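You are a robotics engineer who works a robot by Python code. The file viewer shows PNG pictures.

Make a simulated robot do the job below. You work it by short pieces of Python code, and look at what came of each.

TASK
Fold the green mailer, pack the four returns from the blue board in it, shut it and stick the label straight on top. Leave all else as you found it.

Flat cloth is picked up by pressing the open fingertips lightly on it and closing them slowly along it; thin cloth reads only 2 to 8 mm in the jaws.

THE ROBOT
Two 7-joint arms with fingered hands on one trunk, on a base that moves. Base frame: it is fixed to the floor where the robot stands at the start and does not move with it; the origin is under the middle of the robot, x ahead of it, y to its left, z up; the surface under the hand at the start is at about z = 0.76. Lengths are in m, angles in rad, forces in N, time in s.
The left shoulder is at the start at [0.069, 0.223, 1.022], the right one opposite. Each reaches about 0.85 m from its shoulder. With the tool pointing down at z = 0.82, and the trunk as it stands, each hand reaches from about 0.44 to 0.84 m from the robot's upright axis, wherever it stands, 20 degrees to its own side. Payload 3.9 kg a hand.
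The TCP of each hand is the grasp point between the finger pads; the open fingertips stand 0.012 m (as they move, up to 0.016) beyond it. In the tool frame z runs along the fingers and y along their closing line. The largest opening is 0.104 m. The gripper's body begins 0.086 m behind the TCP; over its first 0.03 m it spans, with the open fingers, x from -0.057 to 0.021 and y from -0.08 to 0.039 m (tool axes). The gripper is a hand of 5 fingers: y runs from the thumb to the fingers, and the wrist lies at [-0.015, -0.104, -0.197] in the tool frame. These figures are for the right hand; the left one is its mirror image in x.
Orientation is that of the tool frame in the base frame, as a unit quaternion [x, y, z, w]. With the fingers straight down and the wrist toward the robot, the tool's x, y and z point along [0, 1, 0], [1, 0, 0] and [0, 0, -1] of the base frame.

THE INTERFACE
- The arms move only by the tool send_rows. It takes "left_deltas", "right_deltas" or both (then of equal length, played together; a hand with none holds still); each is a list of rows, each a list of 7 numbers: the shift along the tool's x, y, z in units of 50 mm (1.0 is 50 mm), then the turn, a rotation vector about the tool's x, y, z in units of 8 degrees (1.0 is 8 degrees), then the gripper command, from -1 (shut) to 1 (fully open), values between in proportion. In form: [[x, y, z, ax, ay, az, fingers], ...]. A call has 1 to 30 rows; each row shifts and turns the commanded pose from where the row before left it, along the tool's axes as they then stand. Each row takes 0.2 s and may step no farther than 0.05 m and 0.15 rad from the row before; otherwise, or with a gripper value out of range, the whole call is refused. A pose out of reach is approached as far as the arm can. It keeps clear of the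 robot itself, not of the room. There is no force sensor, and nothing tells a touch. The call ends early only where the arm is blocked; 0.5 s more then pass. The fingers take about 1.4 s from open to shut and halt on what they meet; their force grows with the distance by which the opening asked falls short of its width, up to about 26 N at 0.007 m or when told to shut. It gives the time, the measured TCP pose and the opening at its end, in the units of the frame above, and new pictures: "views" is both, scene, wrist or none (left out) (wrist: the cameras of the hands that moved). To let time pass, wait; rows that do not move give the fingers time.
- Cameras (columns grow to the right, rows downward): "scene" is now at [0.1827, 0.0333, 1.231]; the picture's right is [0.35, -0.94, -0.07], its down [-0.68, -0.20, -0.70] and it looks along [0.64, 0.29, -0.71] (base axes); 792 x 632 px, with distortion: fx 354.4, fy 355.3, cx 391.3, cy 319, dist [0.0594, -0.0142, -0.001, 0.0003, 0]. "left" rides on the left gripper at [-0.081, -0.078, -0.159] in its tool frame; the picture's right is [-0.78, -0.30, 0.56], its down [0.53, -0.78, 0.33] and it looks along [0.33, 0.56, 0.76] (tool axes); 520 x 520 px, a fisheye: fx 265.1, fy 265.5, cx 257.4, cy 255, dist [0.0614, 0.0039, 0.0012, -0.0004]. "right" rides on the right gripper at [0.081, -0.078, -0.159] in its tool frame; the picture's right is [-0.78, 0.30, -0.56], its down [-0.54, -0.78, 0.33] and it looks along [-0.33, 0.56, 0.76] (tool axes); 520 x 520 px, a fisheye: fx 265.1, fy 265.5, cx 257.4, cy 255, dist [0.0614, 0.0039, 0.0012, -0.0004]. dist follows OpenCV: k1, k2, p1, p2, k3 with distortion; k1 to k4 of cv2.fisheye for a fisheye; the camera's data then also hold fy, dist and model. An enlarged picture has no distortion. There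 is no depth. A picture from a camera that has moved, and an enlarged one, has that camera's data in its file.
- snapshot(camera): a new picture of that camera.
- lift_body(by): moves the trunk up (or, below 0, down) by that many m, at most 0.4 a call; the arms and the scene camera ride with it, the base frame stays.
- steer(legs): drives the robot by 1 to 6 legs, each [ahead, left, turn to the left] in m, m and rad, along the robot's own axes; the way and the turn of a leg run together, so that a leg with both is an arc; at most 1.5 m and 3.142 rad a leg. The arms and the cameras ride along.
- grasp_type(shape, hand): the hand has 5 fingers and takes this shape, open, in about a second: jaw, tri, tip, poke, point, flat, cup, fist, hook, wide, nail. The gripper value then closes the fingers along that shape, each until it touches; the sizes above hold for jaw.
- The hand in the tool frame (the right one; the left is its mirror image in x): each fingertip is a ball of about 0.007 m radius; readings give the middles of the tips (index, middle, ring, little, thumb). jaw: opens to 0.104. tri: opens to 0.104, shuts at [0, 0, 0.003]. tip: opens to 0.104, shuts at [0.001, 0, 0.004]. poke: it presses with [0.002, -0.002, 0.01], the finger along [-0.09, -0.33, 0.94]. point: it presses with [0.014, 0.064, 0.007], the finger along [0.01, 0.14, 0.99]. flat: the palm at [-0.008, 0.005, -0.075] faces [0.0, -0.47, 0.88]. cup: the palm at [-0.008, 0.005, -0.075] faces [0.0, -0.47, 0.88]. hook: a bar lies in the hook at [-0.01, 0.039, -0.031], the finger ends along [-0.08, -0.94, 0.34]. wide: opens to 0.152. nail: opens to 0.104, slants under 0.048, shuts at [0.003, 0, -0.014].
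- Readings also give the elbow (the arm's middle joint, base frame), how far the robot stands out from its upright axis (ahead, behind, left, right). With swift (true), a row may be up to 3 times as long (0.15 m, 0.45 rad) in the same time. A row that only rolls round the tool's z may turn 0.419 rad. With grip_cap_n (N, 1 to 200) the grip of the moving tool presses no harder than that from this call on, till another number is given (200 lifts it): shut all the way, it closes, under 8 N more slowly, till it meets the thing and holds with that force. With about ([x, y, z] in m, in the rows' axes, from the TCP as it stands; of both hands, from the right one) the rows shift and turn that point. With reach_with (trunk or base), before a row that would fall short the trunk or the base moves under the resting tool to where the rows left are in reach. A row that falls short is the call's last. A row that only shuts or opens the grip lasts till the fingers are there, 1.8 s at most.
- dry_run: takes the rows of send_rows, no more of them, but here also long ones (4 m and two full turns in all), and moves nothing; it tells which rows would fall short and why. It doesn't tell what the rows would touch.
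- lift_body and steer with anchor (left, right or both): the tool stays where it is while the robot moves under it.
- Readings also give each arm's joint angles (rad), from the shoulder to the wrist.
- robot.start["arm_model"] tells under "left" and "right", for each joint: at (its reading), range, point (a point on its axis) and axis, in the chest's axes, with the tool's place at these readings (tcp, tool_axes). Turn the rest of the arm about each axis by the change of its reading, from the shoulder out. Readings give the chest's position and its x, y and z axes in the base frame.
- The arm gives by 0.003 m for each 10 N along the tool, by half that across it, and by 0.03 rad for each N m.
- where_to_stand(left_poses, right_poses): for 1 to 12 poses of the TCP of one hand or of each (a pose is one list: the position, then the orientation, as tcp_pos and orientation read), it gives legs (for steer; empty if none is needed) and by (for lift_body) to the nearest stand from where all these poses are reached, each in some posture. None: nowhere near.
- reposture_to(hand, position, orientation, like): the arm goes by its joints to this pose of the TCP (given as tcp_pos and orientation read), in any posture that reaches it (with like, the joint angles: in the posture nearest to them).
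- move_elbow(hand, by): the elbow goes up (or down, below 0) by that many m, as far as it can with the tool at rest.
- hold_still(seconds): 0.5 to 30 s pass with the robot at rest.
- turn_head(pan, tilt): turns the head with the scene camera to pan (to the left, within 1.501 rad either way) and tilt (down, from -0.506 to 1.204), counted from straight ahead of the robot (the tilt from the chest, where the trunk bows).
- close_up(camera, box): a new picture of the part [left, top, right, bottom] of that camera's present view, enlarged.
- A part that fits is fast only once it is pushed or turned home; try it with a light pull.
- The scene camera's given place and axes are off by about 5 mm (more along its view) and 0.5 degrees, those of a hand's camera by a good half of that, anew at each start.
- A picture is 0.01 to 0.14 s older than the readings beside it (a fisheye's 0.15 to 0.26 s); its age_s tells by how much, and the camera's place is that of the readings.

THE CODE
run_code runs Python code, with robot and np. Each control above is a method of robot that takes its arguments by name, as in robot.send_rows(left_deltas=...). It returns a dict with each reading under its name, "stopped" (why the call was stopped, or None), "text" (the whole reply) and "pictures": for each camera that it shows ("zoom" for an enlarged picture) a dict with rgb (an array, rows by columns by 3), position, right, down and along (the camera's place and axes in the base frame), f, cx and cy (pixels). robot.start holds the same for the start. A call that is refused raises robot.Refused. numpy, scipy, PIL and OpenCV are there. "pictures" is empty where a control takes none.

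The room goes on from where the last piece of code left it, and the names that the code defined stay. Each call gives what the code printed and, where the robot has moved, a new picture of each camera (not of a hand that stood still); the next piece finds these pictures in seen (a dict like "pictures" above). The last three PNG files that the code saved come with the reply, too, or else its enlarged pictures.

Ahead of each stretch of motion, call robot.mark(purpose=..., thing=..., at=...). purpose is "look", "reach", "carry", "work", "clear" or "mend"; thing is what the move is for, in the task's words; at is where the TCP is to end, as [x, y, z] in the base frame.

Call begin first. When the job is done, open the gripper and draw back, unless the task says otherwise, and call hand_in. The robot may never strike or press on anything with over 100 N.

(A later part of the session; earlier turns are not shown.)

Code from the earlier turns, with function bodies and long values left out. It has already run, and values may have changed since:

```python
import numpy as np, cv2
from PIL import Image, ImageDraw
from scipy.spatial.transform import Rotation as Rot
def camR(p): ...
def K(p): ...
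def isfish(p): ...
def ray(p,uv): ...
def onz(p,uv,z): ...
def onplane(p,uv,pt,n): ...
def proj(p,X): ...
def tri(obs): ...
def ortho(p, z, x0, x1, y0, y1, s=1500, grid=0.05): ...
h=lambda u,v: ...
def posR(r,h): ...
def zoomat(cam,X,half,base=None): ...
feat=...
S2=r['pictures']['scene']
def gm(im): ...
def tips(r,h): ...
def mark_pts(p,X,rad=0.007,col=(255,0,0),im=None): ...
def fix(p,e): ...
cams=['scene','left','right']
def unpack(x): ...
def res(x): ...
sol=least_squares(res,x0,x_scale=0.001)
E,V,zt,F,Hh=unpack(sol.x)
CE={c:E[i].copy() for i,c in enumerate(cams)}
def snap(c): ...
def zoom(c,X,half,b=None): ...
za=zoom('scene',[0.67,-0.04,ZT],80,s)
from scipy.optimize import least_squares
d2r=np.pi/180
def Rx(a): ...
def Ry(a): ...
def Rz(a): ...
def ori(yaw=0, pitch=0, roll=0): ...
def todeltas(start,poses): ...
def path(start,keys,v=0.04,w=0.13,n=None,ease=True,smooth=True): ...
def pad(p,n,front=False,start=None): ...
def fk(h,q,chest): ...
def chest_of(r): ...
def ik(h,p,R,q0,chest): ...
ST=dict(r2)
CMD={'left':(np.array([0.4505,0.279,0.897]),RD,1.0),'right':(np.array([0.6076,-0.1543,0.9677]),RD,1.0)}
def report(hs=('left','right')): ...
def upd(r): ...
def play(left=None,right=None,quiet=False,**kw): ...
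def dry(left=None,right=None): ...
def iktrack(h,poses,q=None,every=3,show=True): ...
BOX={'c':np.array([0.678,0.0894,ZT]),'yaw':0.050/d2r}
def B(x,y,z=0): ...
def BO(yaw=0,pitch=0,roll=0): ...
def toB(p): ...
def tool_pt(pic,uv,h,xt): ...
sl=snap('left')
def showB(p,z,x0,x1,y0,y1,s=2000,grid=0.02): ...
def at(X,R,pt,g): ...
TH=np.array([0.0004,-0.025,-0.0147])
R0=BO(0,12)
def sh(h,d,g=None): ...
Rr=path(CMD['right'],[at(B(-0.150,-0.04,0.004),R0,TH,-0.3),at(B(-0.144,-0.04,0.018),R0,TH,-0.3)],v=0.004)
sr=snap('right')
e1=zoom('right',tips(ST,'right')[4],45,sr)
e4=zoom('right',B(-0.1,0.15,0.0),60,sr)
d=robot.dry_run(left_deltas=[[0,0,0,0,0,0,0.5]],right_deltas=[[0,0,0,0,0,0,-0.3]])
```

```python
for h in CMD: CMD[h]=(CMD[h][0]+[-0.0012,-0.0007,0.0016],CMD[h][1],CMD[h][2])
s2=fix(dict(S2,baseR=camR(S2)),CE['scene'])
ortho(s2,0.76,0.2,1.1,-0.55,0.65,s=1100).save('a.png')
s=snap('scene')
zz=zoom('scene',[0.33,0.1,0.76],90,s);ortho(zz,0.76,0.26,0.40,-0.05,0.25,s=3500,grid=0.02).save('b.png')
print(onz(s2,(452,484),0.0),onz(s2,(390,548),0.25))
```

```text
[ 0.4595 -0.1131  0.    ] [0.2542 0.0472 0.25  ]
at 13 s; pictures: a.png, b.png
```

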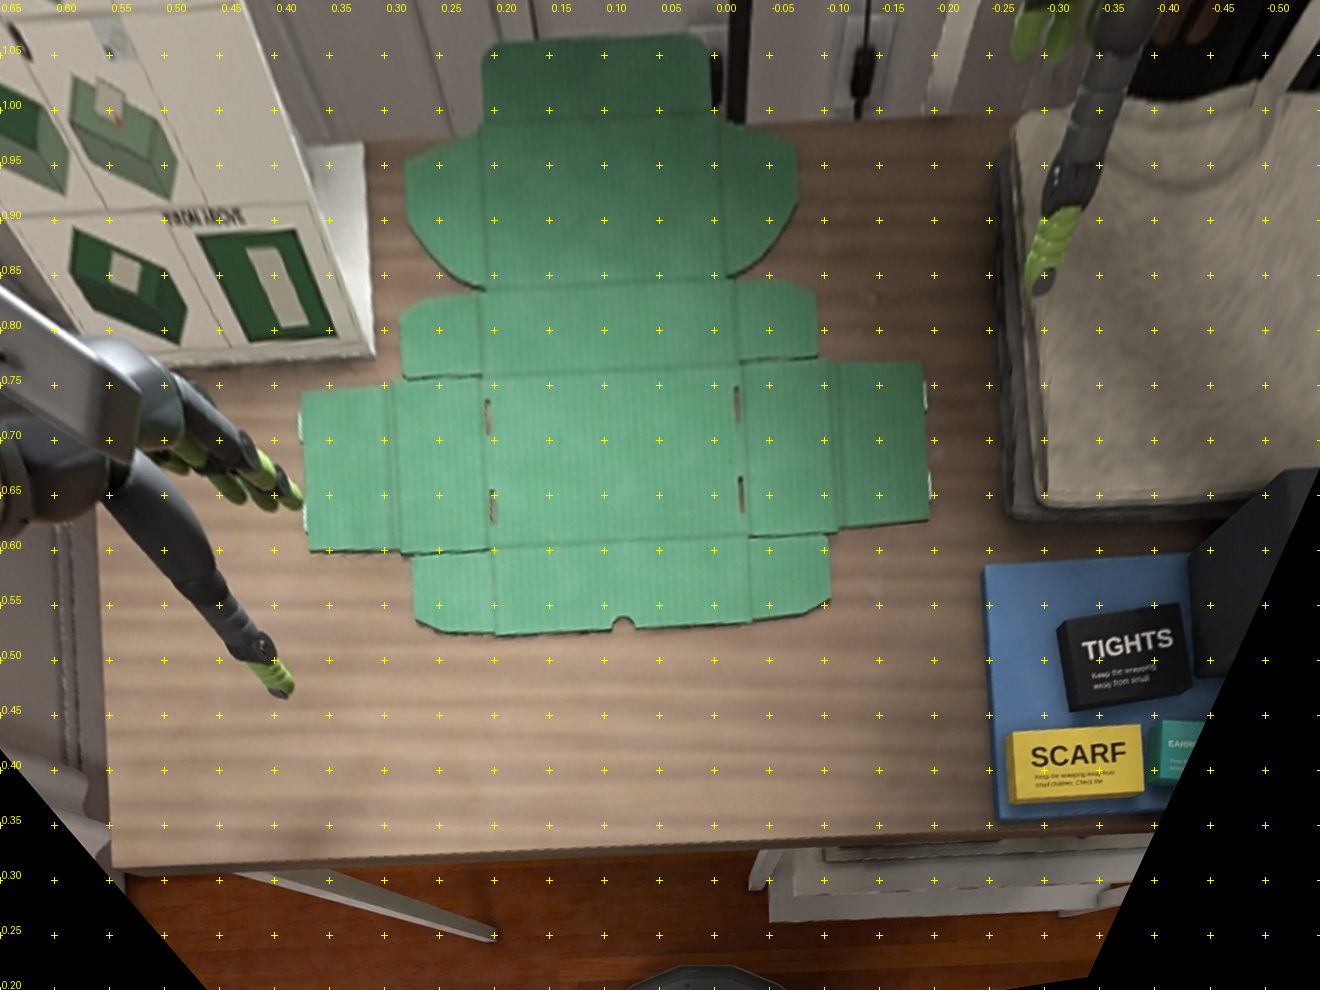

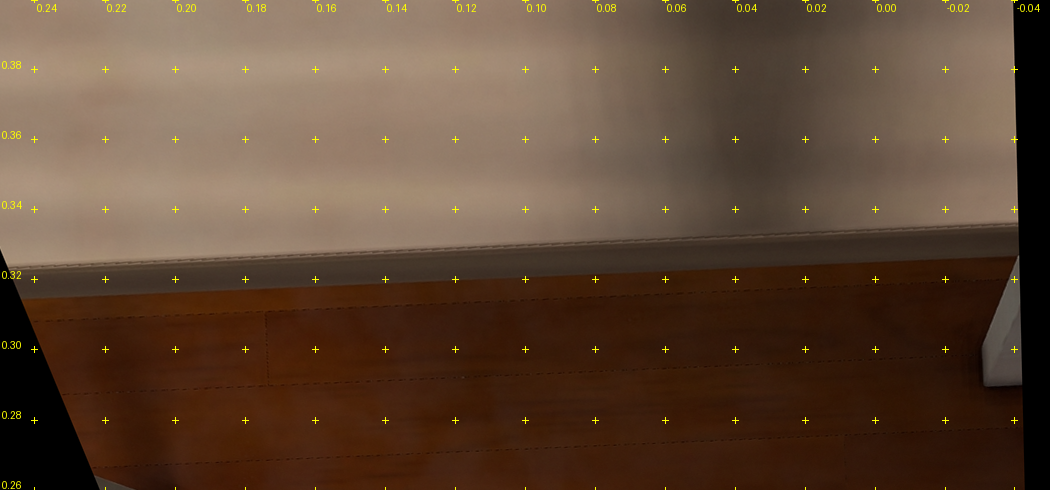

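```python
_res=res
def res2(x): return np.r_[_res(x),(x[48]-0.7632)/0.0005]
sol=least_squares(res2,sol.x,x_scale=0.001);E,V,zt,F2,Hh=unpack(sol.x);print(E,zt,sol.cost,(F2-F).mean(0))
CE={c:E[i].copy() for i,c in enumerate(cams)}
open('/workdir/lib3.py','w').write('''
# mailer model: mid-plane polygons; box frame z=0 at the table top
TT=0.003;A_=0.0765;B_=0.118;H_=0.0775
def hinge(pt,ax,deg):
    R=Rot.from_rotvec(np.array(ax,float)*deg*d2r).as_matrix();T=np.eye(4);T[:3,:3]=R;T[:3,3]=np.array(pt)-R@np.array(pt);return T
def panels(a):
    g=lambda k:a.get(k,0.0);z=TT/2;P={}
    T0=np.eye(4);T0[:3,:3]=(Rz(g('yaw'))*Ry(g('tilt'))*Rx(g('roll'))).as_matrix();T0[:3,3]=[a['x'],a['y'],0.76+g('z')]
    def add(n,T,poly): P[n]=(T,np.array([[x,y,z] for x,y in poly]))
    add('floor',T0,[(-A_,-B_),(A_,-B_),(A_,B_),(-A_,B_)])
    Tf=T0@hinge((-A_,0,z),(0,1,0),g('front'));Tb=T0@hinge((A_,0,z),(0,-1,0),g('back'));X=A_+H_
    add('front',Tf,[(-A_,-.115),(-A_,.115),(-X,.115),(-X,.011),(-X+.008,.008),(-X+.011,0),(-X+.008,-.008),(-X,-.011),(-X,-.115)])
    add('back',Tb,[(A_,-.115),(A_,.115),(X,.115),(X,-.115)])
    Tl=Tb@hinge((X,0,z),(0,-1,0),g('lid'));XL=X+.149
    add('lid',Tl,[(X,-.107),(X,.107),(XL,.107),(XL,-.107)])
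    add('flap',Tl@hinge((XL,0,z),(0,-1,0),g('flap')),[(XL,-.102),(XL,.102),(XL+.052,.102),(XL+.065,.097),(XL+.070,.084),(XL+.070,-.084),(XL+.065,-.097),(XL+.052,-.102)])
    for s,n in((1,'L'),(-1,'R')):
        for sx,T,m in((-1,Tf,'earF'),(1,Tb,'earB')):
            add(m+n,T@hinge((0,s*.115,z),(s,0,0),g(m+n)),[(sx*x,s*y) for x,y in[(A_+.003,.115),(A_+.002,.184),(A_+.005,.187),(A_+.060,.187),(A_+.073,.162),(X-.002,.115)]])
        add('wing'+n,Tl@hinge((0,s*.107,z),(s,0,0),g('wing'+n)),[(x,s*y) for x,y in[(X+.003,.107),(X+.006,.120),(X+.014,.133),(X+.029,.149),(X+.046,.162),(X+.066,.174),(X+.119,.174),(XL-.006,.107)]])
        To=T0@hinge((0,s*B_,z),(s,0,0),g('out'+n));Y1=B_+.0785;Y2=Y1+.007;Y3=Y2+.076
        add('out'+n,To,[(-.0775,s*B_),(.0775,s*B_),(.0775,s*Y1),(-.0775,s*Y1)])
        t=g('in'+n);t1=a.get('sp'+n,t/2)
        Ts=To@hinge((0,s*Y1,z),(s,0,0),t1);Ti=Ts@hinge((0,s*Y2,z),(s,0,0),t-t1)
        add('sp'+n,Ts,[(-.0735,s*Y1),(.0735,s*Y1),(.0735,s*Y2),(-.0735,s*Y2)])
        add('in'+n,Ti,[(-.0735,s*Y2),(.0735,s*Y2),(.071,s*Y3),(.055,s*Y3),(.054,s*(Y3+.003)),(.027,s*(Y3+.003)),(.026,s*Y3),(-.026,s*Y3),(-.027,s*(Y3+.003)),(-.054,s*(Y3+.003)),(-.055,s*Y3),(-.071,s*Y3)])
        for sx in(-1,1): add('slot%s%d'%(n,sx),T0,[(sx*.0245,s*.109),(sx*.0565,s*.109),(sx*.0565,s*.1135),(sx*.0245,s*.1135)])
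    return P
def wpt(a,n,xy,side=0):
    T=panels(a)[n][0];return (T@np.array([xy[0],xy[1],TT/2+side*TT/2,1]))[:3]
def wpoly(T,p,side=0): return (p+[0,0,side*TT/2])@T[:3,:3].T+T[:3,3]
def overlay(pic,a,sc=1,only=None,col=(255,60,255)):
    im=Image.fromarray(pic['rgb']);im=im.resize((int(im.width*sc),int(im.height*sc)),Image.BICUBIC);D=ImageDraw.Draw(im)
    for n,(T,p) in panels(a).items():
        if only and not any(n.startswith(o) for o in only): continue
        side=np.sign((np.array(pic['position'])-wpoly(T,p)[0])@T[:3,2]);W=wpoly(T,p,side)
        for i in range(len(W)):
            X=np.linspace(W[i],W[(i+1)%len(W)],10);c=(X-pic['position'])@camR(pic).T
            if (c[:,2]/np.linalg.norm(c,axis=1)).min()<0.3: continue
            u=(proj(pic,X)+.5)*sc-.5;D.line([tuple(x) for x in u],fill=col)
    return im
def fitpts(a,keys,obs,verbose=True):
    def f(x):
        b=dict(a);b.update({k:a.get(k,0)+v*(0.001 if k in'xyz' else 1) for k,v in zip(keys,x)});o=[]
        for pic,n,xy,uv in obs:
            T=panels(b)[n][0];X0=wpt(b,n,xy);X=wpt(b,n,xy,np.sign((np.array(pic['position'])-X0)@T[:3,2]))
            o+=list((proj(pic,X)-uv)/pic['f']*np.linalg.norm(X-pic['position'])*1000)
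        return np.r_[o,np.array(x)*0.002],b
    s=least_squares(lambda x:f(x)[0],np.zeros(len(keys)));o,b=f(s.x)
    if verbose: print({k:round(b[k],4) for k in keys},'res mm',o[:-len(keys)].round(1))
    return b
def fitedges(a,keys,pics,only=None,rng=(8,5,3,2,2),verbose=True):
    # silhouette edges between green and not green
    a=dict(a);G=[]
    for pic in pics:
        f=pic['rgb'].astype(np.float32);g=(f[...,1]-f[...,0])/(f[...,1]+25)
        G.append(cv2.GaussianBlur(np.clip(g/0.22,0,1),(0,0),0.7))
    from scipy.ndimage import map_coordinates as mc
    for rr in rng:
        obs=[];P=panels(a)
        for pic,g in zip(pics,G):
            for n,(T,p) in P.items():
                if only and not any(n.startswith(o) for o in only): continue
                side=np.sign((np.array(pic['position'])-wpoly(T,p)[0])@T[:3,2]);W=wpoly(T,p,side);cen=proj(pic,W.mean(0))
                for i in range(len(W)):
                    j=(i+1)%len(W);Ln=np.linalg.norm(W[j]-W[i])
                    if Ln<0.012: continue
                    for t in (np.arange(int(Ln/0.006))+.5)/int(Ln/0.006):
                        X=W[i]+(W[j]-W[i])*t;d=np.linalg.norm(X-pic['position'])
                        if (X-pic['position'])@pic['along']/d<0.45: continue
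                        u=proj(pic,X);e=proj(pic,X+(W[j]-W[i])*0.01)-u;nn=np.array([e[1],-e[0]])/np.linalg.norm(e)
                        if nn@(u-cen)<0: nn=-nn
                        if n.startswith('slot'): nn=-nn
                        px=pic['f']/d*0.001;ss=np.arange(-rr*px-2,rr*px+2.01,0.5);U=u+ss[:,None]*nn
                        if U.min()<1 or U[:,0].max()>g.shape[1]-2 or U[:,1].max()>g.shape[0]-2: continue
                        v=mc(g,[U[:,1],U[:,0]],order=1);k=np.where((v[:-1]>=.5)&(v[1:]<.5))[0]
                        if len(k)==0: continue
                        k=k[np.argmin(abs(ss[k]))];s0=ss[k]+.5*(v[k]-.5)/(v[k]-v[k+1])
                        obs.append((pic,n,p[i]+(p[j]-p[i])*t+[0,0,side*TT/2],u+s0*nn,nn,px))
        def f(x):
            b=dict(a);b.update({k:a.get(k,0)+v*(0.001 if k in'xyz' else 1) for k,v in zip(keys,x)});Q=panels(b);o=[]
            for pic in pics:
                ob=[q for q in obs if q[0] is pic]
                if not ob: continue
                U=proj(pic,np.array([Q[q[1]][0][:3,:3]@q[2]+Q[q[1]][0][:3,3] for q in ob]))
                o+=[(uu-q[3])@q[4]/q[5] for uu,q in zip(U,ob)]
            return np.r_[o,np.array(x)*0.05],b
        s=least_squares(lambda x:f(x)[0],np.zeros(len(keys)),loss='cauchy',f_scale=max(rr/4,0.6));o,a=f(s.x)
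    if verbose: print({k:round(a[k],4) for k in keys},'n',len(obs),'med mm',np.median(abs(o)).round(2))
    return a
''')
exec(open('/workdir/lib3.py').read())
M={'x':0.683,'y':0.092,'yaw':3.6}
s=snap('scene');sl=snap('left');sr=snap('right')
za=zoom('scene',[0.75,0.09,0.76],150,s)
for p_ in(za,sl,sr): m=fitedges(M,['x','y','yaw'],[p_])
M=fitedges(M,['x','y','yaw'],[za,sl,sr])
overlay(za,M,1.5).save('a.png');overlay(sr,M,2).save('b.png')
```

```text
Traceback (most recent call last):
  File "code20", line 4, in <module>
    sol=least_squares(res2,sol.x,x_scale=0.001);E,V,zt,F2,Hh=unpack(sol.x);print(E,zt,sol.cost,(F2-F).mean(0))
  File "code20", line 3, in res2
    def res2(x): return np.r_[_res(x),(x[48]-0.7632)/0.0005]
                              ~~~~^^^
  File "code9", line 23, in res
    E,V,zt,F,Hh=unpack(x);o=[]
                ~~~~~~^^^
  File "code9", line 20, in unpack
    E=x[:18].reshape(3,6);V=x[18:48].reshape(5,6);zt=x[48];F=x[49:49+2*len(fk)].reshape(-1,2);Hh=x[49+2*len(fk):].reshape(-1,3)
                                                                       ~~~^^^^
TypeError: object of type 'function' has no len()
at 13 s; pictures: none, as the robot has not moved
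```

```python
_fk=fk;fk=list(feat)
sol=least_squares(res2,sol.x,x_scale=0.001);E,V,zt,F2,Hh=unpack(sol.x);print(E,zt,sol.cost,(F2-F).mean(0))
fk=_fk
CE={c:E[i].copy() for i,c in enumerate(cams)}
open('/workdir/lib3.py','w').write('''
# mailer model: mid-plane polygons; box frame z=0 at the table top
TT=0.003;A_=0.0765;B_=0.118;H_=0.0775
def hinge(pt,ax,deg):
    R=cv2.Rodrigues(np.array(ax,float)*deg*d2r)[0];T=np.eye(4);T[:3,:3]=R;T[:3,3]=np.array(pt)-R@np.array(pt);return T
def panels(a):
    g=lambda k:a.get(k,0.0);z=TT/2;P={}
    T0=np.eye(4);T0[:3,:3]=(Rz(g('yaw'))*Ry(g('tilt'))*Rx(g('roll'))).as_matrix();T0[:3,3]=[a['x'],a['y'],0.76+g('z')]
    def add(n,T,poly): P[n]=(T,np.array([[x,y,z] for x,y in poly]))
    add('floor',T0,[(-A_,-B_),(A_,-B_),(A_,B_),(-A_,B_)])
    Tf=T0@hinge((-A_,0,z),(0,1,0),g('front'));Tb=T0@hinge((A_,0,z),(0,-1,0),g('back'));X=A_+H_
    add('front',Tf,[(-A_,-.115),(-A_,.115),(-X,.115),(-X,.011),(-X+.008,.008),(-X+.011,0),(-X+.008,-.008),(-X,-.011),(-X,-.115)])
    add('back',Tb,[(A_,-.115),(A_,.115),(X,.115),(X,-.115)])
    Tl=Tb@hinge((X,0,z),(0,-1,0),g('lid'));XL=X+.149
    add('lid',Tl,[(X,-.107),(X,.107),(XL,.107),(XL,-.107)])
    add('flap',Tl@hinge((XL,0,z),(0,-1,0),g('flap')),[(XL,-.102),(XL,.102),(XL+.052,.102),(XL+.065,.097),(XL+.070,.084),(XL+.070,-.084),(XL+.065,-.097),(XL+.052,-.102)])
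    for s,n in((1,'L'),(-1,'R')):
        for sx,T,m in((-1,Tf,'earF'),(1,Tb,'earB')):
            add(m+n,T@hinge((0,s*.115,z),(s,0,0),g(m+n)),[(sx*x,s*y) for x,y in[(A_+.003,.115),(A_+.002,.184),(A_+.005,.187),(A_+.060,.187),(A_+.073,.162),(X-.002,.115)]])
        add('wing'+n,Tl@hinge((0,s*.107,z),(s,0,0),g('wing'+n)),[(x,s*y) for x,y in[(X+.003,.107),(X+.006,.120),(X+.014,.133),(X+.029,.149),(X+.046,.162),(X+.066,.174),(X+.119,.174),(XL-.006,.107)]])
        To=T0@hinge((0,s*B_,z),(s,0,0),g('out'+n));Y1=B_+.0785;Y2=Y1+.007;Y3=Y2+.076
        add('out'+n,To,[(-.0775,s*B_),(.0775,s*B_),(.0775,s*Y1),(-.0775,s*Y1)])
        t=g('in'+n);t1=a.get('sp'+n,t/2)
        Ts=To@hinge((0,s*Y1,z),(s,0,0),t1);Ti=Ts@hinge((0,s*Y2,z),(s,0,0),t-t1)
        add('sp'+n,Ts,[(-.0735,s*Y1),(.0735,s*Y1),(.0735,s*Y2),(-.0735,s*Y2)])
        add('in'+n,Ti,[(-.0735,s*Y2),(.0735,s*Y2),(.071,s*Y3),(.055,s*Y3),(.054,s*(Y3+.003)),(.027,s*(Y3+.003)),(.026,s*Y3),(-.026,s*Y3),(-.027,s*(Y3+.003)),(-.054,s*(Y3+.003)),(-.055,s*Y3),(-.071,s*Y3)])
        for sx in(-1,1): add('slot%s%d'%(n,sx),T0,[(sx*.0245,s*.109),(sx*.0565,s*.109),(sx*.0565,s*.1135),(sx*.0245,s*.1135)])
    return P
def wpt(a,n,xy,side=0):
    T=panels(a)[n][0];return (T@np.array([xy[0],xy[1],TT/2+side*TT/2,1]))[:3]
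def wpoly(T,p,side=0): return (p+[0,0,side*TT/2])@T[:3,:3].T+T[:3,3]
def overlay(pic,a,sc=1,only=None,col=(255,60,255)):
    im=Image.fromarray(pic['rgb']);im=im.resize((int(im.width*sc),int(im.height*sc)),Image.BICUBIC);D=ImageDraw.Draw(im)
    for n,(T,p) in panels(a).items():
        if only and not any(n.startswith(o) for o in only): continue
        side=np.sign((np.array(pic['position'])-wpoly(T,p)[0])@T[:3,2]);W=wpoly(T,p,side)
        for i in range(len(W)):
            X=np.linspace(W[i],W[(i+1)%len(W)],10);c=(X-pic['position'])@camR(pic).T
            if (c[:,2]/np.linalg.norm(c,axis=1)).min()<0.3: continue
            u=(proj(pic,X)+.5)*sc-.5;D.line([tuple(x) for x in u],fill=col)
    return im
def fitpts(a,keys,obs,verbose=True):
    def f(x):
        b=dict(a);b.update({k:a.get(k,0)+v*(0.001 if k in('x','y','z') else 1) for k,v in zip(keys,x)});o=[];Q=panels(b)
        for pic,n,xy,uv in obs:
            T=Q[n][0];X0=(T@[xy[0],xy[1],TT/2,1])[:3];X=X0+T[:3,2]*TT/2*np.sign((np.array(pic['position'])-X0)@T[:3,2])
            o+=list((proj(pic,X)-uv)/pic['f']*np.linalg.norm(X-pic['position'])*1000)
        return np.r_[o,np.array(x)*0.002],b
    s=least_squares(lambda x:f(x)[0],np.zeros(len(keys)));o,b=f(s.x)
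    if verbose: print({k:round(float(b[k]),4) for k in keys},'res mm',o[:-len(keys)].round(1))
    return b
def fitedges(a,keys,pics,only=None,rng=(8,5,3,2,2),verbose=True):
    # silhouette edges between green and not green
    a=dict(a);G=[]
    for pic in pics:
        f=pic['rgb'].astype(np.float32);g=(f[...,1]-f[...,0])/(f[...,1]+25)
        G.append(cv2.GaussianBlur(np.clip(g/0.22,0,1),(0,0),0.7))
    from scipy.ndimage import map_coordinates as mc
    for rr in rng:
        obs=[];P=panels(a)
        for pic,g in zip(pics,G):
            for n,(T,p) in P.items():
                if only and not any(n.startswith(o) for o in only): continue
                side=np.sign((np.array(pic['position'])-wpoly(T,p)[0])@T[:3,2]);W=wpoly(T,p,side);cen=proj(pic,W.mean(0))
                for i in range(len(W)):
                    j=(i+1)%len(W);Ln=np.linalg.norm(W[j]-W[i])
                    if Ln<0.012: continue
                    for t in (np.arange(int(Ln/0.006))+.5)/int(Ln/0.006):
                        X=W[i]+(W[j]-W[i])*t;d=np.linalg.norm(X-pic['position'])
                        if (X-pic['position'])@pic['along']/d<0.45: continue
                        u=proj(pic,X);e=proj(pic,X+(W[j]-W[i])*0.01)-u;nn=np.array([e[1],-e[0]])/np.linalg.norm(e)
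                        if nn@(u-cen)<0: nn=-nn
                        if n.startswith('slot'): nn=-nn
                        px=pic['f']/d*0.001;ss=np.arange(-rr*px-2,rr*px+2.01,0.5);U=u+ss[:,None]*nn
                        if U.min()<1 or U[:,0].max()>g.shape[1]-2 or U[:,1].max()>g.shape[0]-2: continue
                        v=mc(g,[U[:,1],U[:,0]],order=1);k=np.where((v[:-1]>=.5)&(v[1:]<.5))[0]
                        if len(k)==0: continue
                        k=k[np.argmin(abs(ss[k]))];s0=ss[k]+.5*(v[k]-.5)/(v[k]-v[k+1])
                        obs.append((pic,n,p[i]+(p[j]-p[i])*t+[0,0,side*TT/2],u+s0*nn,nn,px))
        def f(x):
            b=dict(a);b.update({k:a.get(k,0)+v*(0.001 if k in('x','y','z') else 1) for k,v in zip(keys,x)});Q=panels(b);o=[]
            for pic in pics:
                ob=[q for q in obs if q[0] is pic]
                if not ob: continue
                U=proj(pic,np.array([Q[q[1]][0][:3,:3]@q[2]+Q[q[1]][0][:3,3] for q in ob]))
                o+=[(uu-q[3])@q[4]/q[5] for uu,q in zip(U,ob)]
            return np.r_[o,np.array(x)*0.05],b
        s=least_squares(lambda x:f(x)[0],np.zeros(len(keys)),loss='cauchy',f_scale=max(rr/4,0.6));o,a=f(s.x)
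    if verbose: print({k:round(float(a[k]),4) for k in keys},'n',len(obs),'med mm',np.median(abs(o)).round(2))
    return a
''')
exec(open('/workdir/lib3.py').read())
M={'x':0.683,'y':0.092,'yaw':3.6}
s=snap('scene');sl=snap('left');sr=snap('right')
za=zoom('scene',[0.75,0.09,0.76],150,s)
for p_ in(za,sl,sr): m=fitedges(M,['x','y','yaw'],[p_])
M=fitedges(M,['x','y','yaw'],[za,sl,sr])
overlay(za,M,1.5).save('a.png');overlay(sr,M,2).save('b.png')
```

```text
[[ 0.0021 -0.0009  0.0143 -0.0096  0.0129  0.0046]
 [ 0.0016  0.0002  0.0094  0.0013  0.0018 -0.0005]
 [-0.002  -0.0028  0.0031 -0.0003  0.0028 -0.0014]] 0.7634486660762284 23.35490274562804 [ 0.0016 -0.    ]
{'x': 0.6864, 'y': 0.0907, 'yaw': 4.1022} n 308 med mm 1.39
{'x': 0.683, 'y': 0.0919, 'yaw': 4.1812} n 161 med mm 0.46
{'x': 0.6829, 'y': 0.0932, 'yaw': 3.8674} n 272 med mm 1.06
{'x': 0.6842, 'y': 0.091, 'yaw': 4.1054} n 735 med mm 1.34
at 13 s; pictures: a.png, b.png
```

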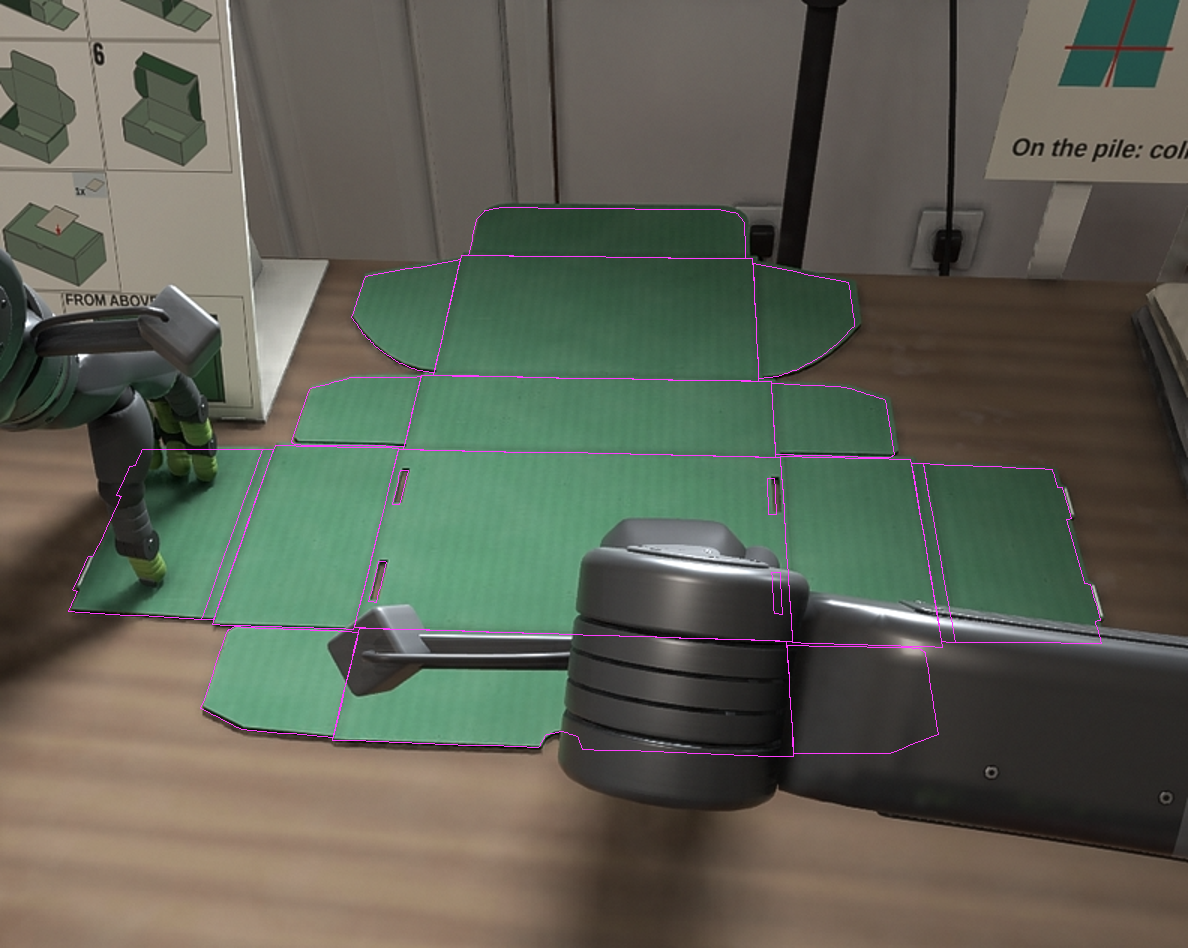

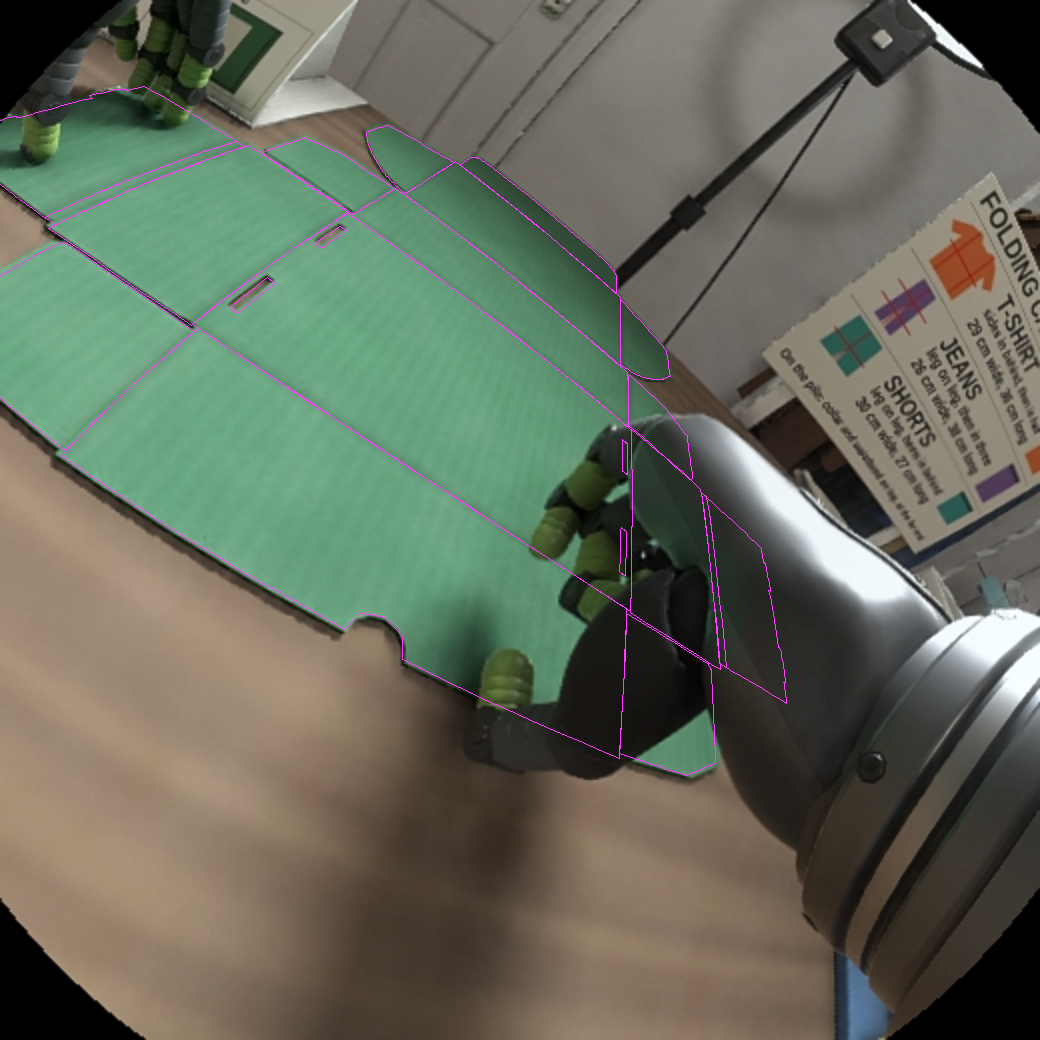

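```python
def setbox(M): BOX['c']=np.array([M['x'],M['y'],0.76]);BOX['yaw']=M['yaw']
def carry(pose,M0,M1):
    Rr=Rz(M1['yaw']-M0['yaw']);c0=np.array([M0['x'],M0['y'],0]);c1=np.array([M1['x'],M1['y'],0])
    return (c1+Rr.apply(pose[0]-c0),Rr*pose[1],pose[2])
M1=dict(M,x=M['x']-0.05,y=M['y']+0.004,yaw=3.7)
Lt=carry(CMD['left'],M,M1)
robot.mark(purpose='mend',thing='the green mailer',at=list(Lt[0]))
L=path(CMD['left'],[Lt],v=0.015)
Rr=path(CMD['right'],[(np.array([0.53,0.03,0.80]),CMD['right'][1],-0.3)],n=len(L))
play(L,Rr)
s=snap('scene');sl=snap('left');za=zoom('scene',[0.70,0.09,0.76],150,s)
M=fitedges(M1,['x','y','yaw'],[za,sl],rng=(20,10,5,3,2));overlay(za,M,1.2).save('a.png');print(ST['left_fingertips'])
```

```text
left pos [0.619  0.3297 0.7738] err mm [ 2.4 -0.8  3.9] rot err deg [ 0.  -1.1  0.3] w 0.0763 jaw q [1.009, 0.826, -0.588, 1.653, 0.749, -1.346, 0.508] elbow [0.2469, 0.458, 0.8745]
right pos [0.5287 0.0306 0.8004] err mm [-1.3  0.6  0.4] rot err deg [ 0.  -0.   0.2] w 0.0363 nail q [1.571, 0.284, -1.517, 1.923, -2.616, 1.614, -1.616] elbow [0.3833, -0.2955, 0.9556]
{'x': 0.6811, 'y': 0.0918, 'yaw': 5.7348} n 458 med mm 0.84
[[-0.006, 0.046, 0.004], [0.0108, 0.0429, 0.0045], [0.0271, 0.0462, 0.0003], [0.0422, 0.0462, -0.0141], [0.0001, -0.0467, 0.0028]]
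at 16 s; pictures: scene, right, left, a.png
```

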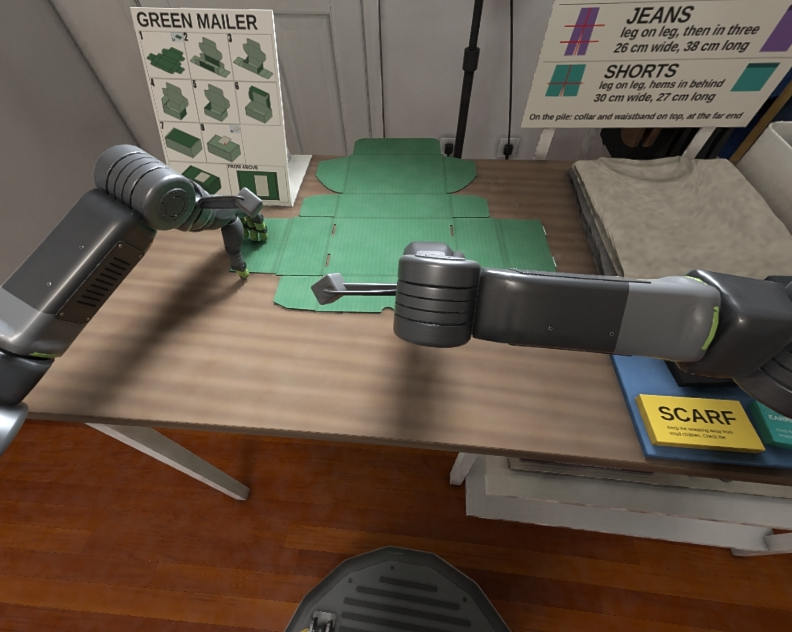

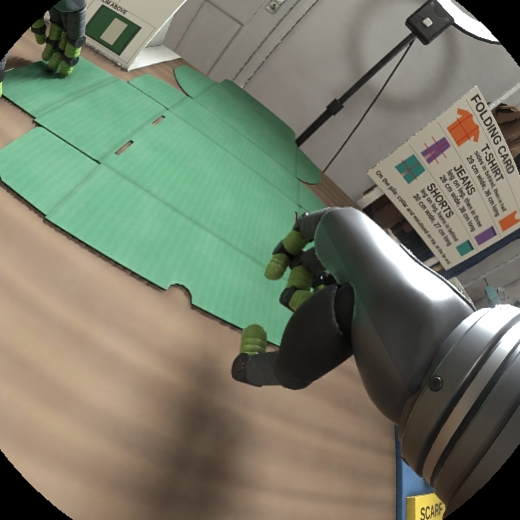

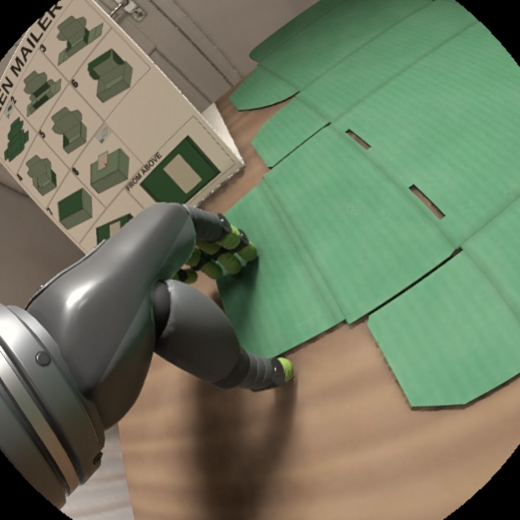

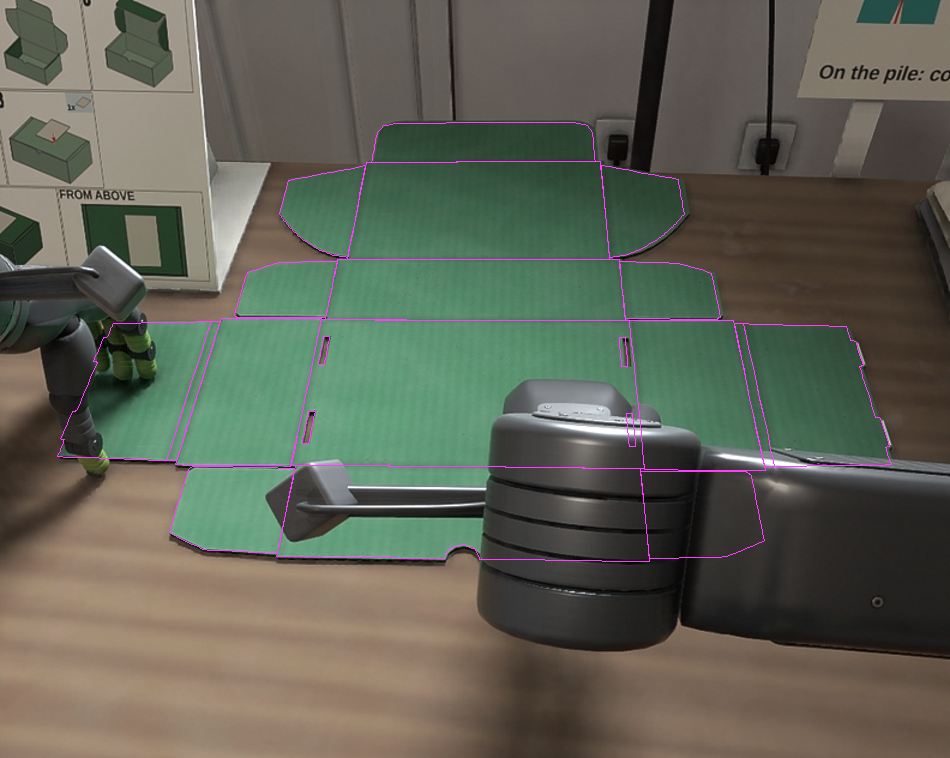

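```python
setbox(M)
LM=np.array([0.0114,0.046,0.004]);RI=np.array([-0.0006,0.0585,0.0024])
RL=BO(0,-4);RR=BO(0,-4)
l1=sh('left',[0.005,0,0.018]);l2=at(B(0.078,0.235,0.024),RL,LM,0.5);l3=at(B(0.085,0.235,0.015),RL,LM,0.5);l4=at(B(0.085,0.235,0.006),RL,LM,0.5)
r1=at(B(0.05,-0.21,0.055),RR,RI,1.0);r2_=at(B(0.086,-0.235,0.018),RR,RI,1.0);r3=at(B(0.086,-0.235,0.006),RR,RI,1.0)
robot.mark(purpose='mend',thing='the green mailer',at=list(r3[0]))
Rr=path(CMD['right'],[r1,r2_,r3],v=[0.04,0.025,0.007])
L=path(CMD['left'],[l1,l2,l3,l4],v=[0.012,0.02,0.008,0.005],n=len(Rr))
dry(L,Rr);play(L,Rr)
print(toB(tips(ST,'left')),toB(tips(ST,'right')[[0,4]]))
s=snap('scene');sl=snap('left');sr=snap('right')
e1=zoom('left',tips(ST,'left')[0],45,sl);e2=zoom('right',tips(ST,'right')[0],45,sr)
Image.fromarray(np.hstack([e1['rgb'],e2['rgb']])).save('a.png')
```

```text
every row is in reach
left fingertips at the last pose, as now bent (base frame): [[0.744, 0.316, 0.766], [0.74, 0.333, 0.766], [0.741, 0.349, 0.77], [0.741, 0.364, 0.784], [0.651, 0.313, 0.773]]
right fingertips at the last pose, as now bent (base frame): [[0.757, -0.134, 0.785], [0.732, -0.148, 0.82], [0.731, -0.164, 0.829], [0.732, -0.175, 0.835], [0.707, -0.14, 0.789]]
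left pos [0.6994 0.3181 0.7748] err mm [ 1.5 -0.2  1.6] rot err deg [-0.  -0.  -0.1] w 0.0776 jaw q [1.269, 0.588, -0.693, 1.182, 0.714, -1.346, 0.393] elbow [0.3201, 0.3961, 0.8985]
right pos [ 0.7317 -0.1376  0.773 ] err mm [-0.5  1.   0.5] rot err deg [-0.  -0.2  0. ] w 0.0964 nail q [1.618, 0.353, -1.381, 0.969, -2.073, 1.093, -2.569] elbow [0.3798, -0.3188, 0.976]
[[ 0.0864  0.2172  0.0076]
 [ 0.0863  0.2349  0.0073]
 [ 0.0869  0.2504  0.0113]
 [ 0.0885  0.2646  0.0244]
 [-0.006   0.2234  0.0152]] [[ 0.0827 -0.2339  0.0062]
 [-0.0314 -0.2339  0.0148]]
at 19 s; pictures: scene, right, left, a.png
```

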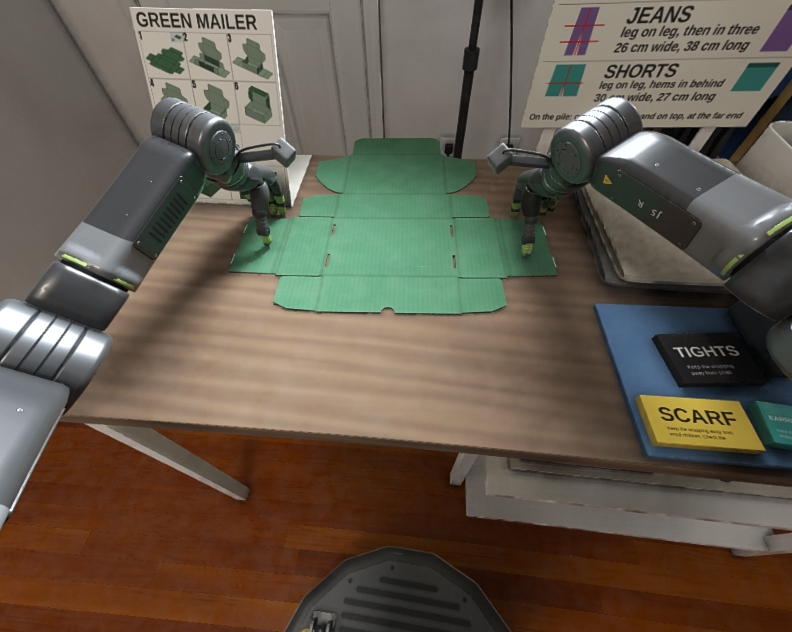

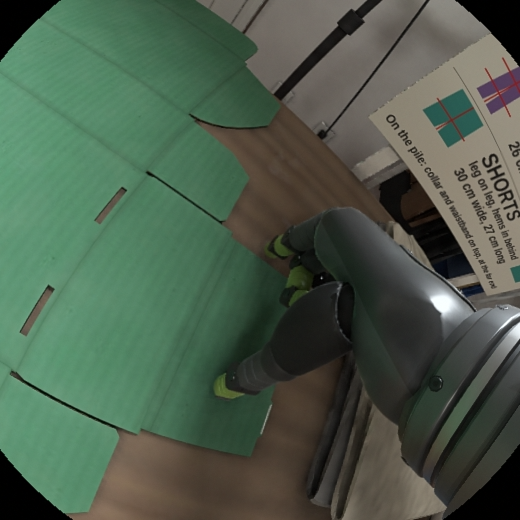

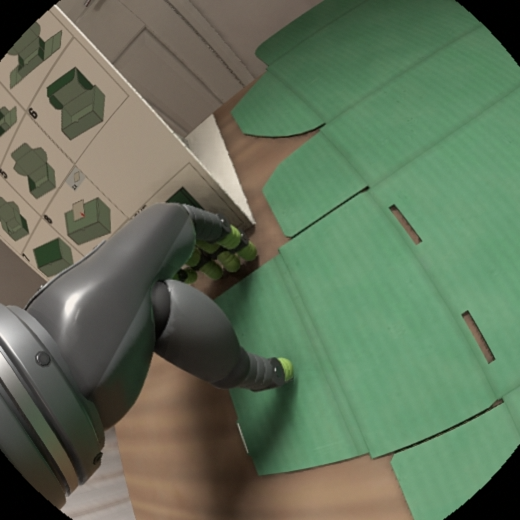

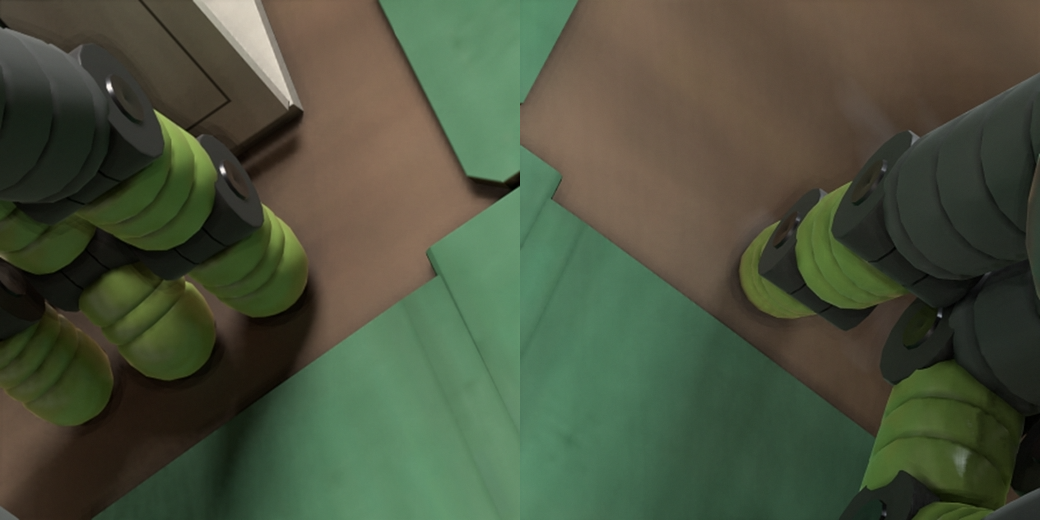

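```python
M1=dict(M,x=0.458,y=0.108,yaw=2.46)
setbox(M1)
Lt=at(B(0.0772,0.235,0.0055),BO(0,-4),LM,0.5);Rt=at(B(0.080,-0.235,0.0055),BO(0,-4),RI,1.0)
robot.mark(purpose='carry',thing='the green mailer',at=list(Rt[0]))
L=path(CMD['left'],[Lt],v=0.022);Rr=path(CMD['right'],[Rt],n=len(L))
dry(L,Rr);play(L,Rr)
s=snap('scene');sl=snap('left');sr=snap('right');za=zoom('scene',[0.52,0.1,0.76],200,s)
M=fitedges(M1,['x','y','yaw'],[za,sl,sr],rng=(20,10,5,3,2));overlay(za,M,1.2).save('a.png')
setbox(M);print(toB(tips(ST,'left')),toB(tips(ST,'right')[[0,4]]))
```

```text
every row is in reach
left fingertips at the last pose, as now bent (base frame): [[0.526, 0.328, 0.765], [0.525, 0.345, 0.765], [0.525, 0.361, 0.769], [0.526, 0.376, 0.783], [0.433, 0.33, 0.772]]
right fingertips at the last pose, as now bent (base frame): [[0.548, -0.122, 0.766], [0.489, -0.135, 0.819], [0.487, -0.151, 0.828], [0.487, -0.162, 0.835], [0.43, -0.128, 0.774]]
left pos [0.4811 0.3321 0.7745] err mm [ 1.1 -0.6  1.8] rot err deg [ 0.2 -0.5  0.1] w 0.0772 jaw q [0.716, 1.159, -0.464, 2.124, 0.904, -1.389, 0.745] elbow [0.1546, 0.5184, 0.9103]
right pos [ 0.489  -0.1258  0.7729] err mm [-0.9 -0.6  0.9] rot err deg [ 0.  -0.2  0.1] w 0.0969 nail q [1.513, 0.759, -1.417, 2.128, -2.307, 1.489, -1.836] elbow [0.313, -0.4349, 0.9619]
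{'x': 0.457, 'y': 0.1037, 'yaw': 1.6031} n 657 med mm 1.02
[[ 0.076   0.2214  0.0081]
 [ 0.0758  0.2401  0.0075]
 [ 0.0761  0.2555  0.0115]
 [ 0.0774  0.2697  0.0246]
 [-0.0163  0.2269  0.0145]] [[ 0.0799 -0.2295  0.006 ]
 [-0.0332 -0.2318  0.0147]]
at 23 s; pictures: scene, right, left, a.png
```

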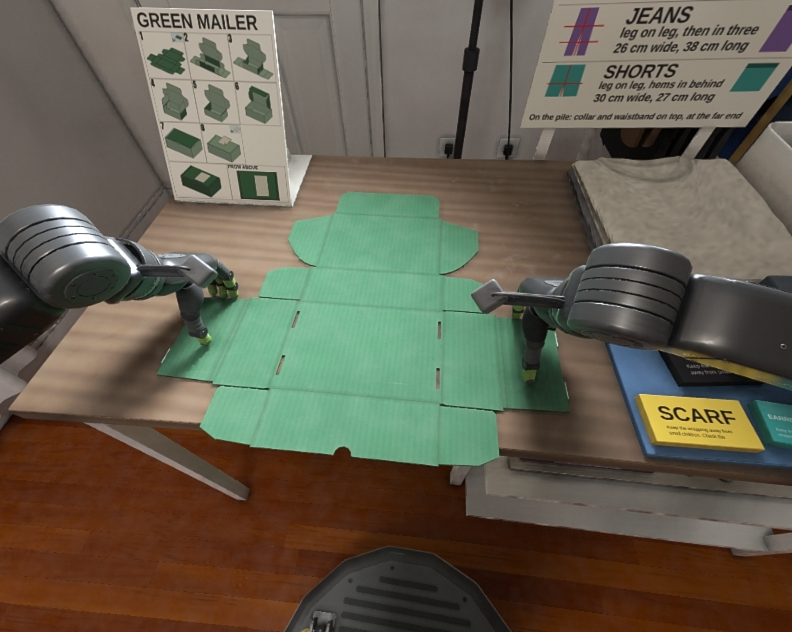

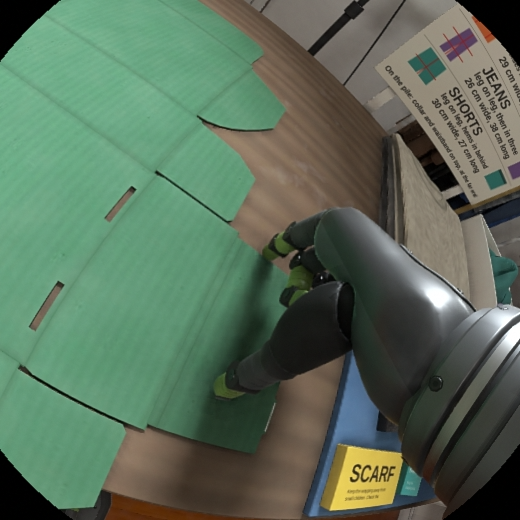

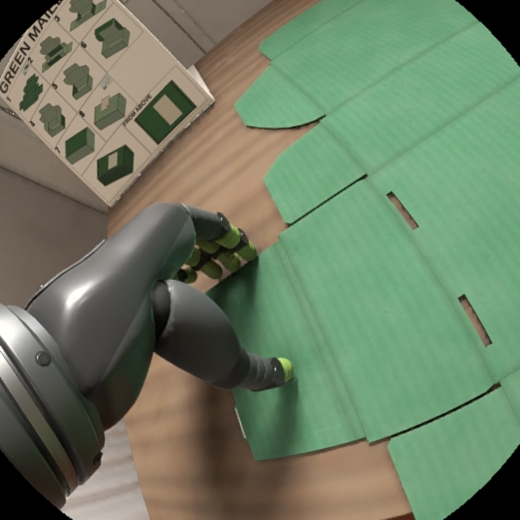

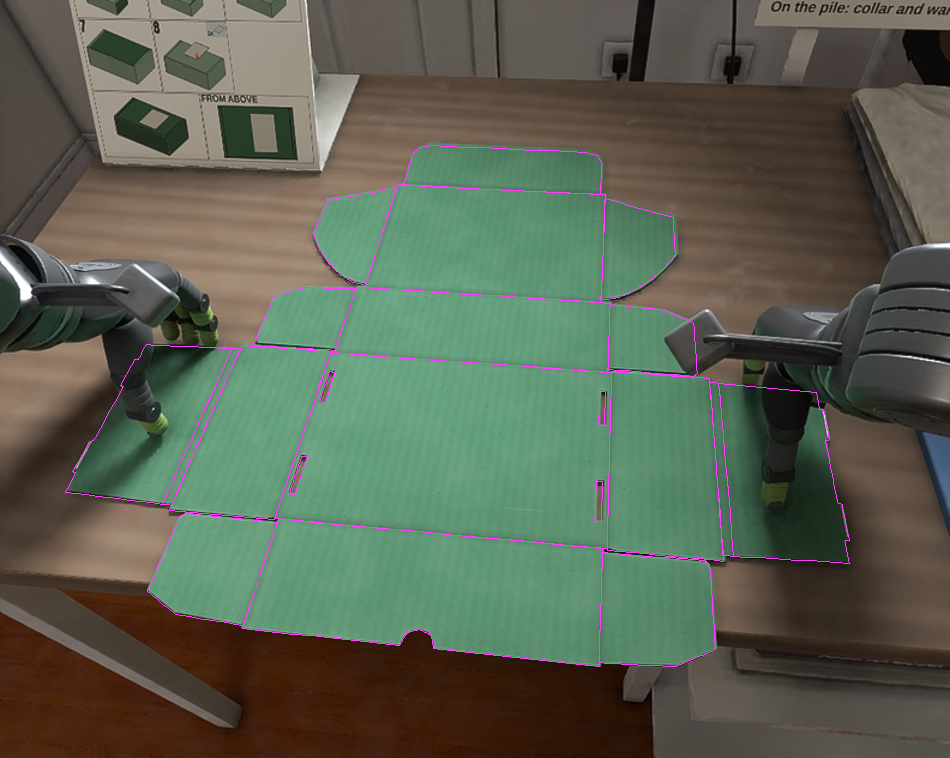

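```python
robot.mark(purpose='reach',thing='the green mailer',at=list(B(0,0.222,0.0075)))
L=path(CMD['left'],[sh('left',[0.001,0,0.010]),(B(0.003,0.222,0.022),BO(0,0),0.5),(B(0,0.222,0.0075),BO(0,0),0.5)],v=[0.008,0.012,0.005])
Rr=path(CMD['right'],[sh('right',[0.002,0.005,0.02]),(np.array([0.46,-0.015,0.805]),BO(0,20),-0.3)],v=[0.015,0.03],n=len(L))
dry(L,Rr);play(L,Rr)
robot.mark(purpose='reach',thing='front wall of the green mailer',at=[0.30,0.075,0.805])
r=upd(robot.steer(legs=[[-0.16,0.09,0]],anchor='left'));print(r['text'])
def sync(h,g=None):
    CMD[h]=(*posR(ST,h),CMD[h][2] if g is None else g)
sync('right');report()
```

```text
every row is in reach
left fingertips at the last pose, as now bent (base frame): [[0.498, 0.319, 0.762], [0.497, 0.337, 0.763], [0.496, 0.353, 0.767], [0.497, 0.368, 0.781], [0.404, 0.323, 0.764]]
right fingertips at the last pose, as now bent (base frame): [[0.509, -0.014, 0.819], [0.44, -0.025, 0.848], [0.434, -0.041, 0.855], [0.432, -0.052, 0.861], [0.405, -0.017, 0.783]]
left pos [0.454  0.325  0.7738] err mm [ 3.2 -0.7  6.3] rot err deg [ 0.2 -0.5  0. ] w 0.0757 jaw q [0.559, 1.283, -0.408, 2.269, 0.848, -1.264, 0.857] elbow [0.1203, 0.5341, 0.9322]
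right pos [ 0.4603 -0.0143  0.8052] err mm [0.3 0.7 0.2] rot err deg [-0.1  0.1 -0.1] w 0.0396 nail q [1.641, 0.38, -1.7, 2.279, -2.745, 1.803, -1.349] elbow [0.3787, -0.3248, 0.9769]
clock: 31.0
left_tcp_pos: [0.4544, 0.3242, 0.7747]
left_orientation: [0.696, 0.718, 0.004, 0.003]
left_grip_width: 0.0792
left_shape: jaw
left_fingertips: [[-0.0059, 0.0454, 0.0029], [0.0105, 0.0454, 0.0042], [0.0271, 0.0462, 0.0003], [0.0413, 0.0469, -0.0129], [-0.0005, -0.0472, 0.0036]]
left_joint angles: [1.059, 0.66, -0.682, 1.73, 0.618, -1.478, 0.66]
left_elbow: [0.1191, 0.5049, 0.8588]
right_tcp_pos: [0.3015, 0.0746, 0.8061]
right_orientation: [0.687, 0.706, 0.123, 0.119]
right_grip_width: 0.0368
right_shape: nail
right_fingertips: [[0.0022, 0.0254, -0.0143], [-0.0091, -0.0042, -0.0472], [-0.0252, -0.0066, -0.0553], [-0.0363, -0.0077, -0.0623], [0.0012, -0.0258, -0.0149]]
right_joint angles: [1.639, 0.379, -1.698, 2.279, -2.744, 1.803, -1.351]
right_elbow: [0.2163, -0.2347, 0.9774]
trunk travel left (down, up): [-0.15, 0.242]
robot x, y, heading: [-0.1566, 0.0897, 0.001]
stands out: [0.684, 0.433, 0.495, 0.391]
chest position: [-0.1278, 0.0909, 1.0296]
chest axes: [[0.9784, -0.001, -0.2065], [0.001, 1.0, -0.0003], [0.2065, 0.0001, 0.9784]]
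head pan, tilt: [0.15, 0.719]
left pos [0.4544 0.3242 0.7747] err mm [ 3.6 -1.5  7.2] rot err deg [ 0.1 -0.6  0.2] w 0.0792 jaw q [1.059, 0.66, -0.682, 1.73, 0.618, -1.478, 0.66] elbow [0.1191, 0.5049, 0.8588]
right pos [0.3015 0.0746 0.8061] err mm [0. 0. 0.] rot err deg [0. 0. 0.] w 0.0368 nail q [1.639, 0.379, -1.698, 2.279, -2.744, 1.803, -1.351] elbow [0.2163, -0.2347, 0.9774]
at 31 s; pictures: scene, right, left
```

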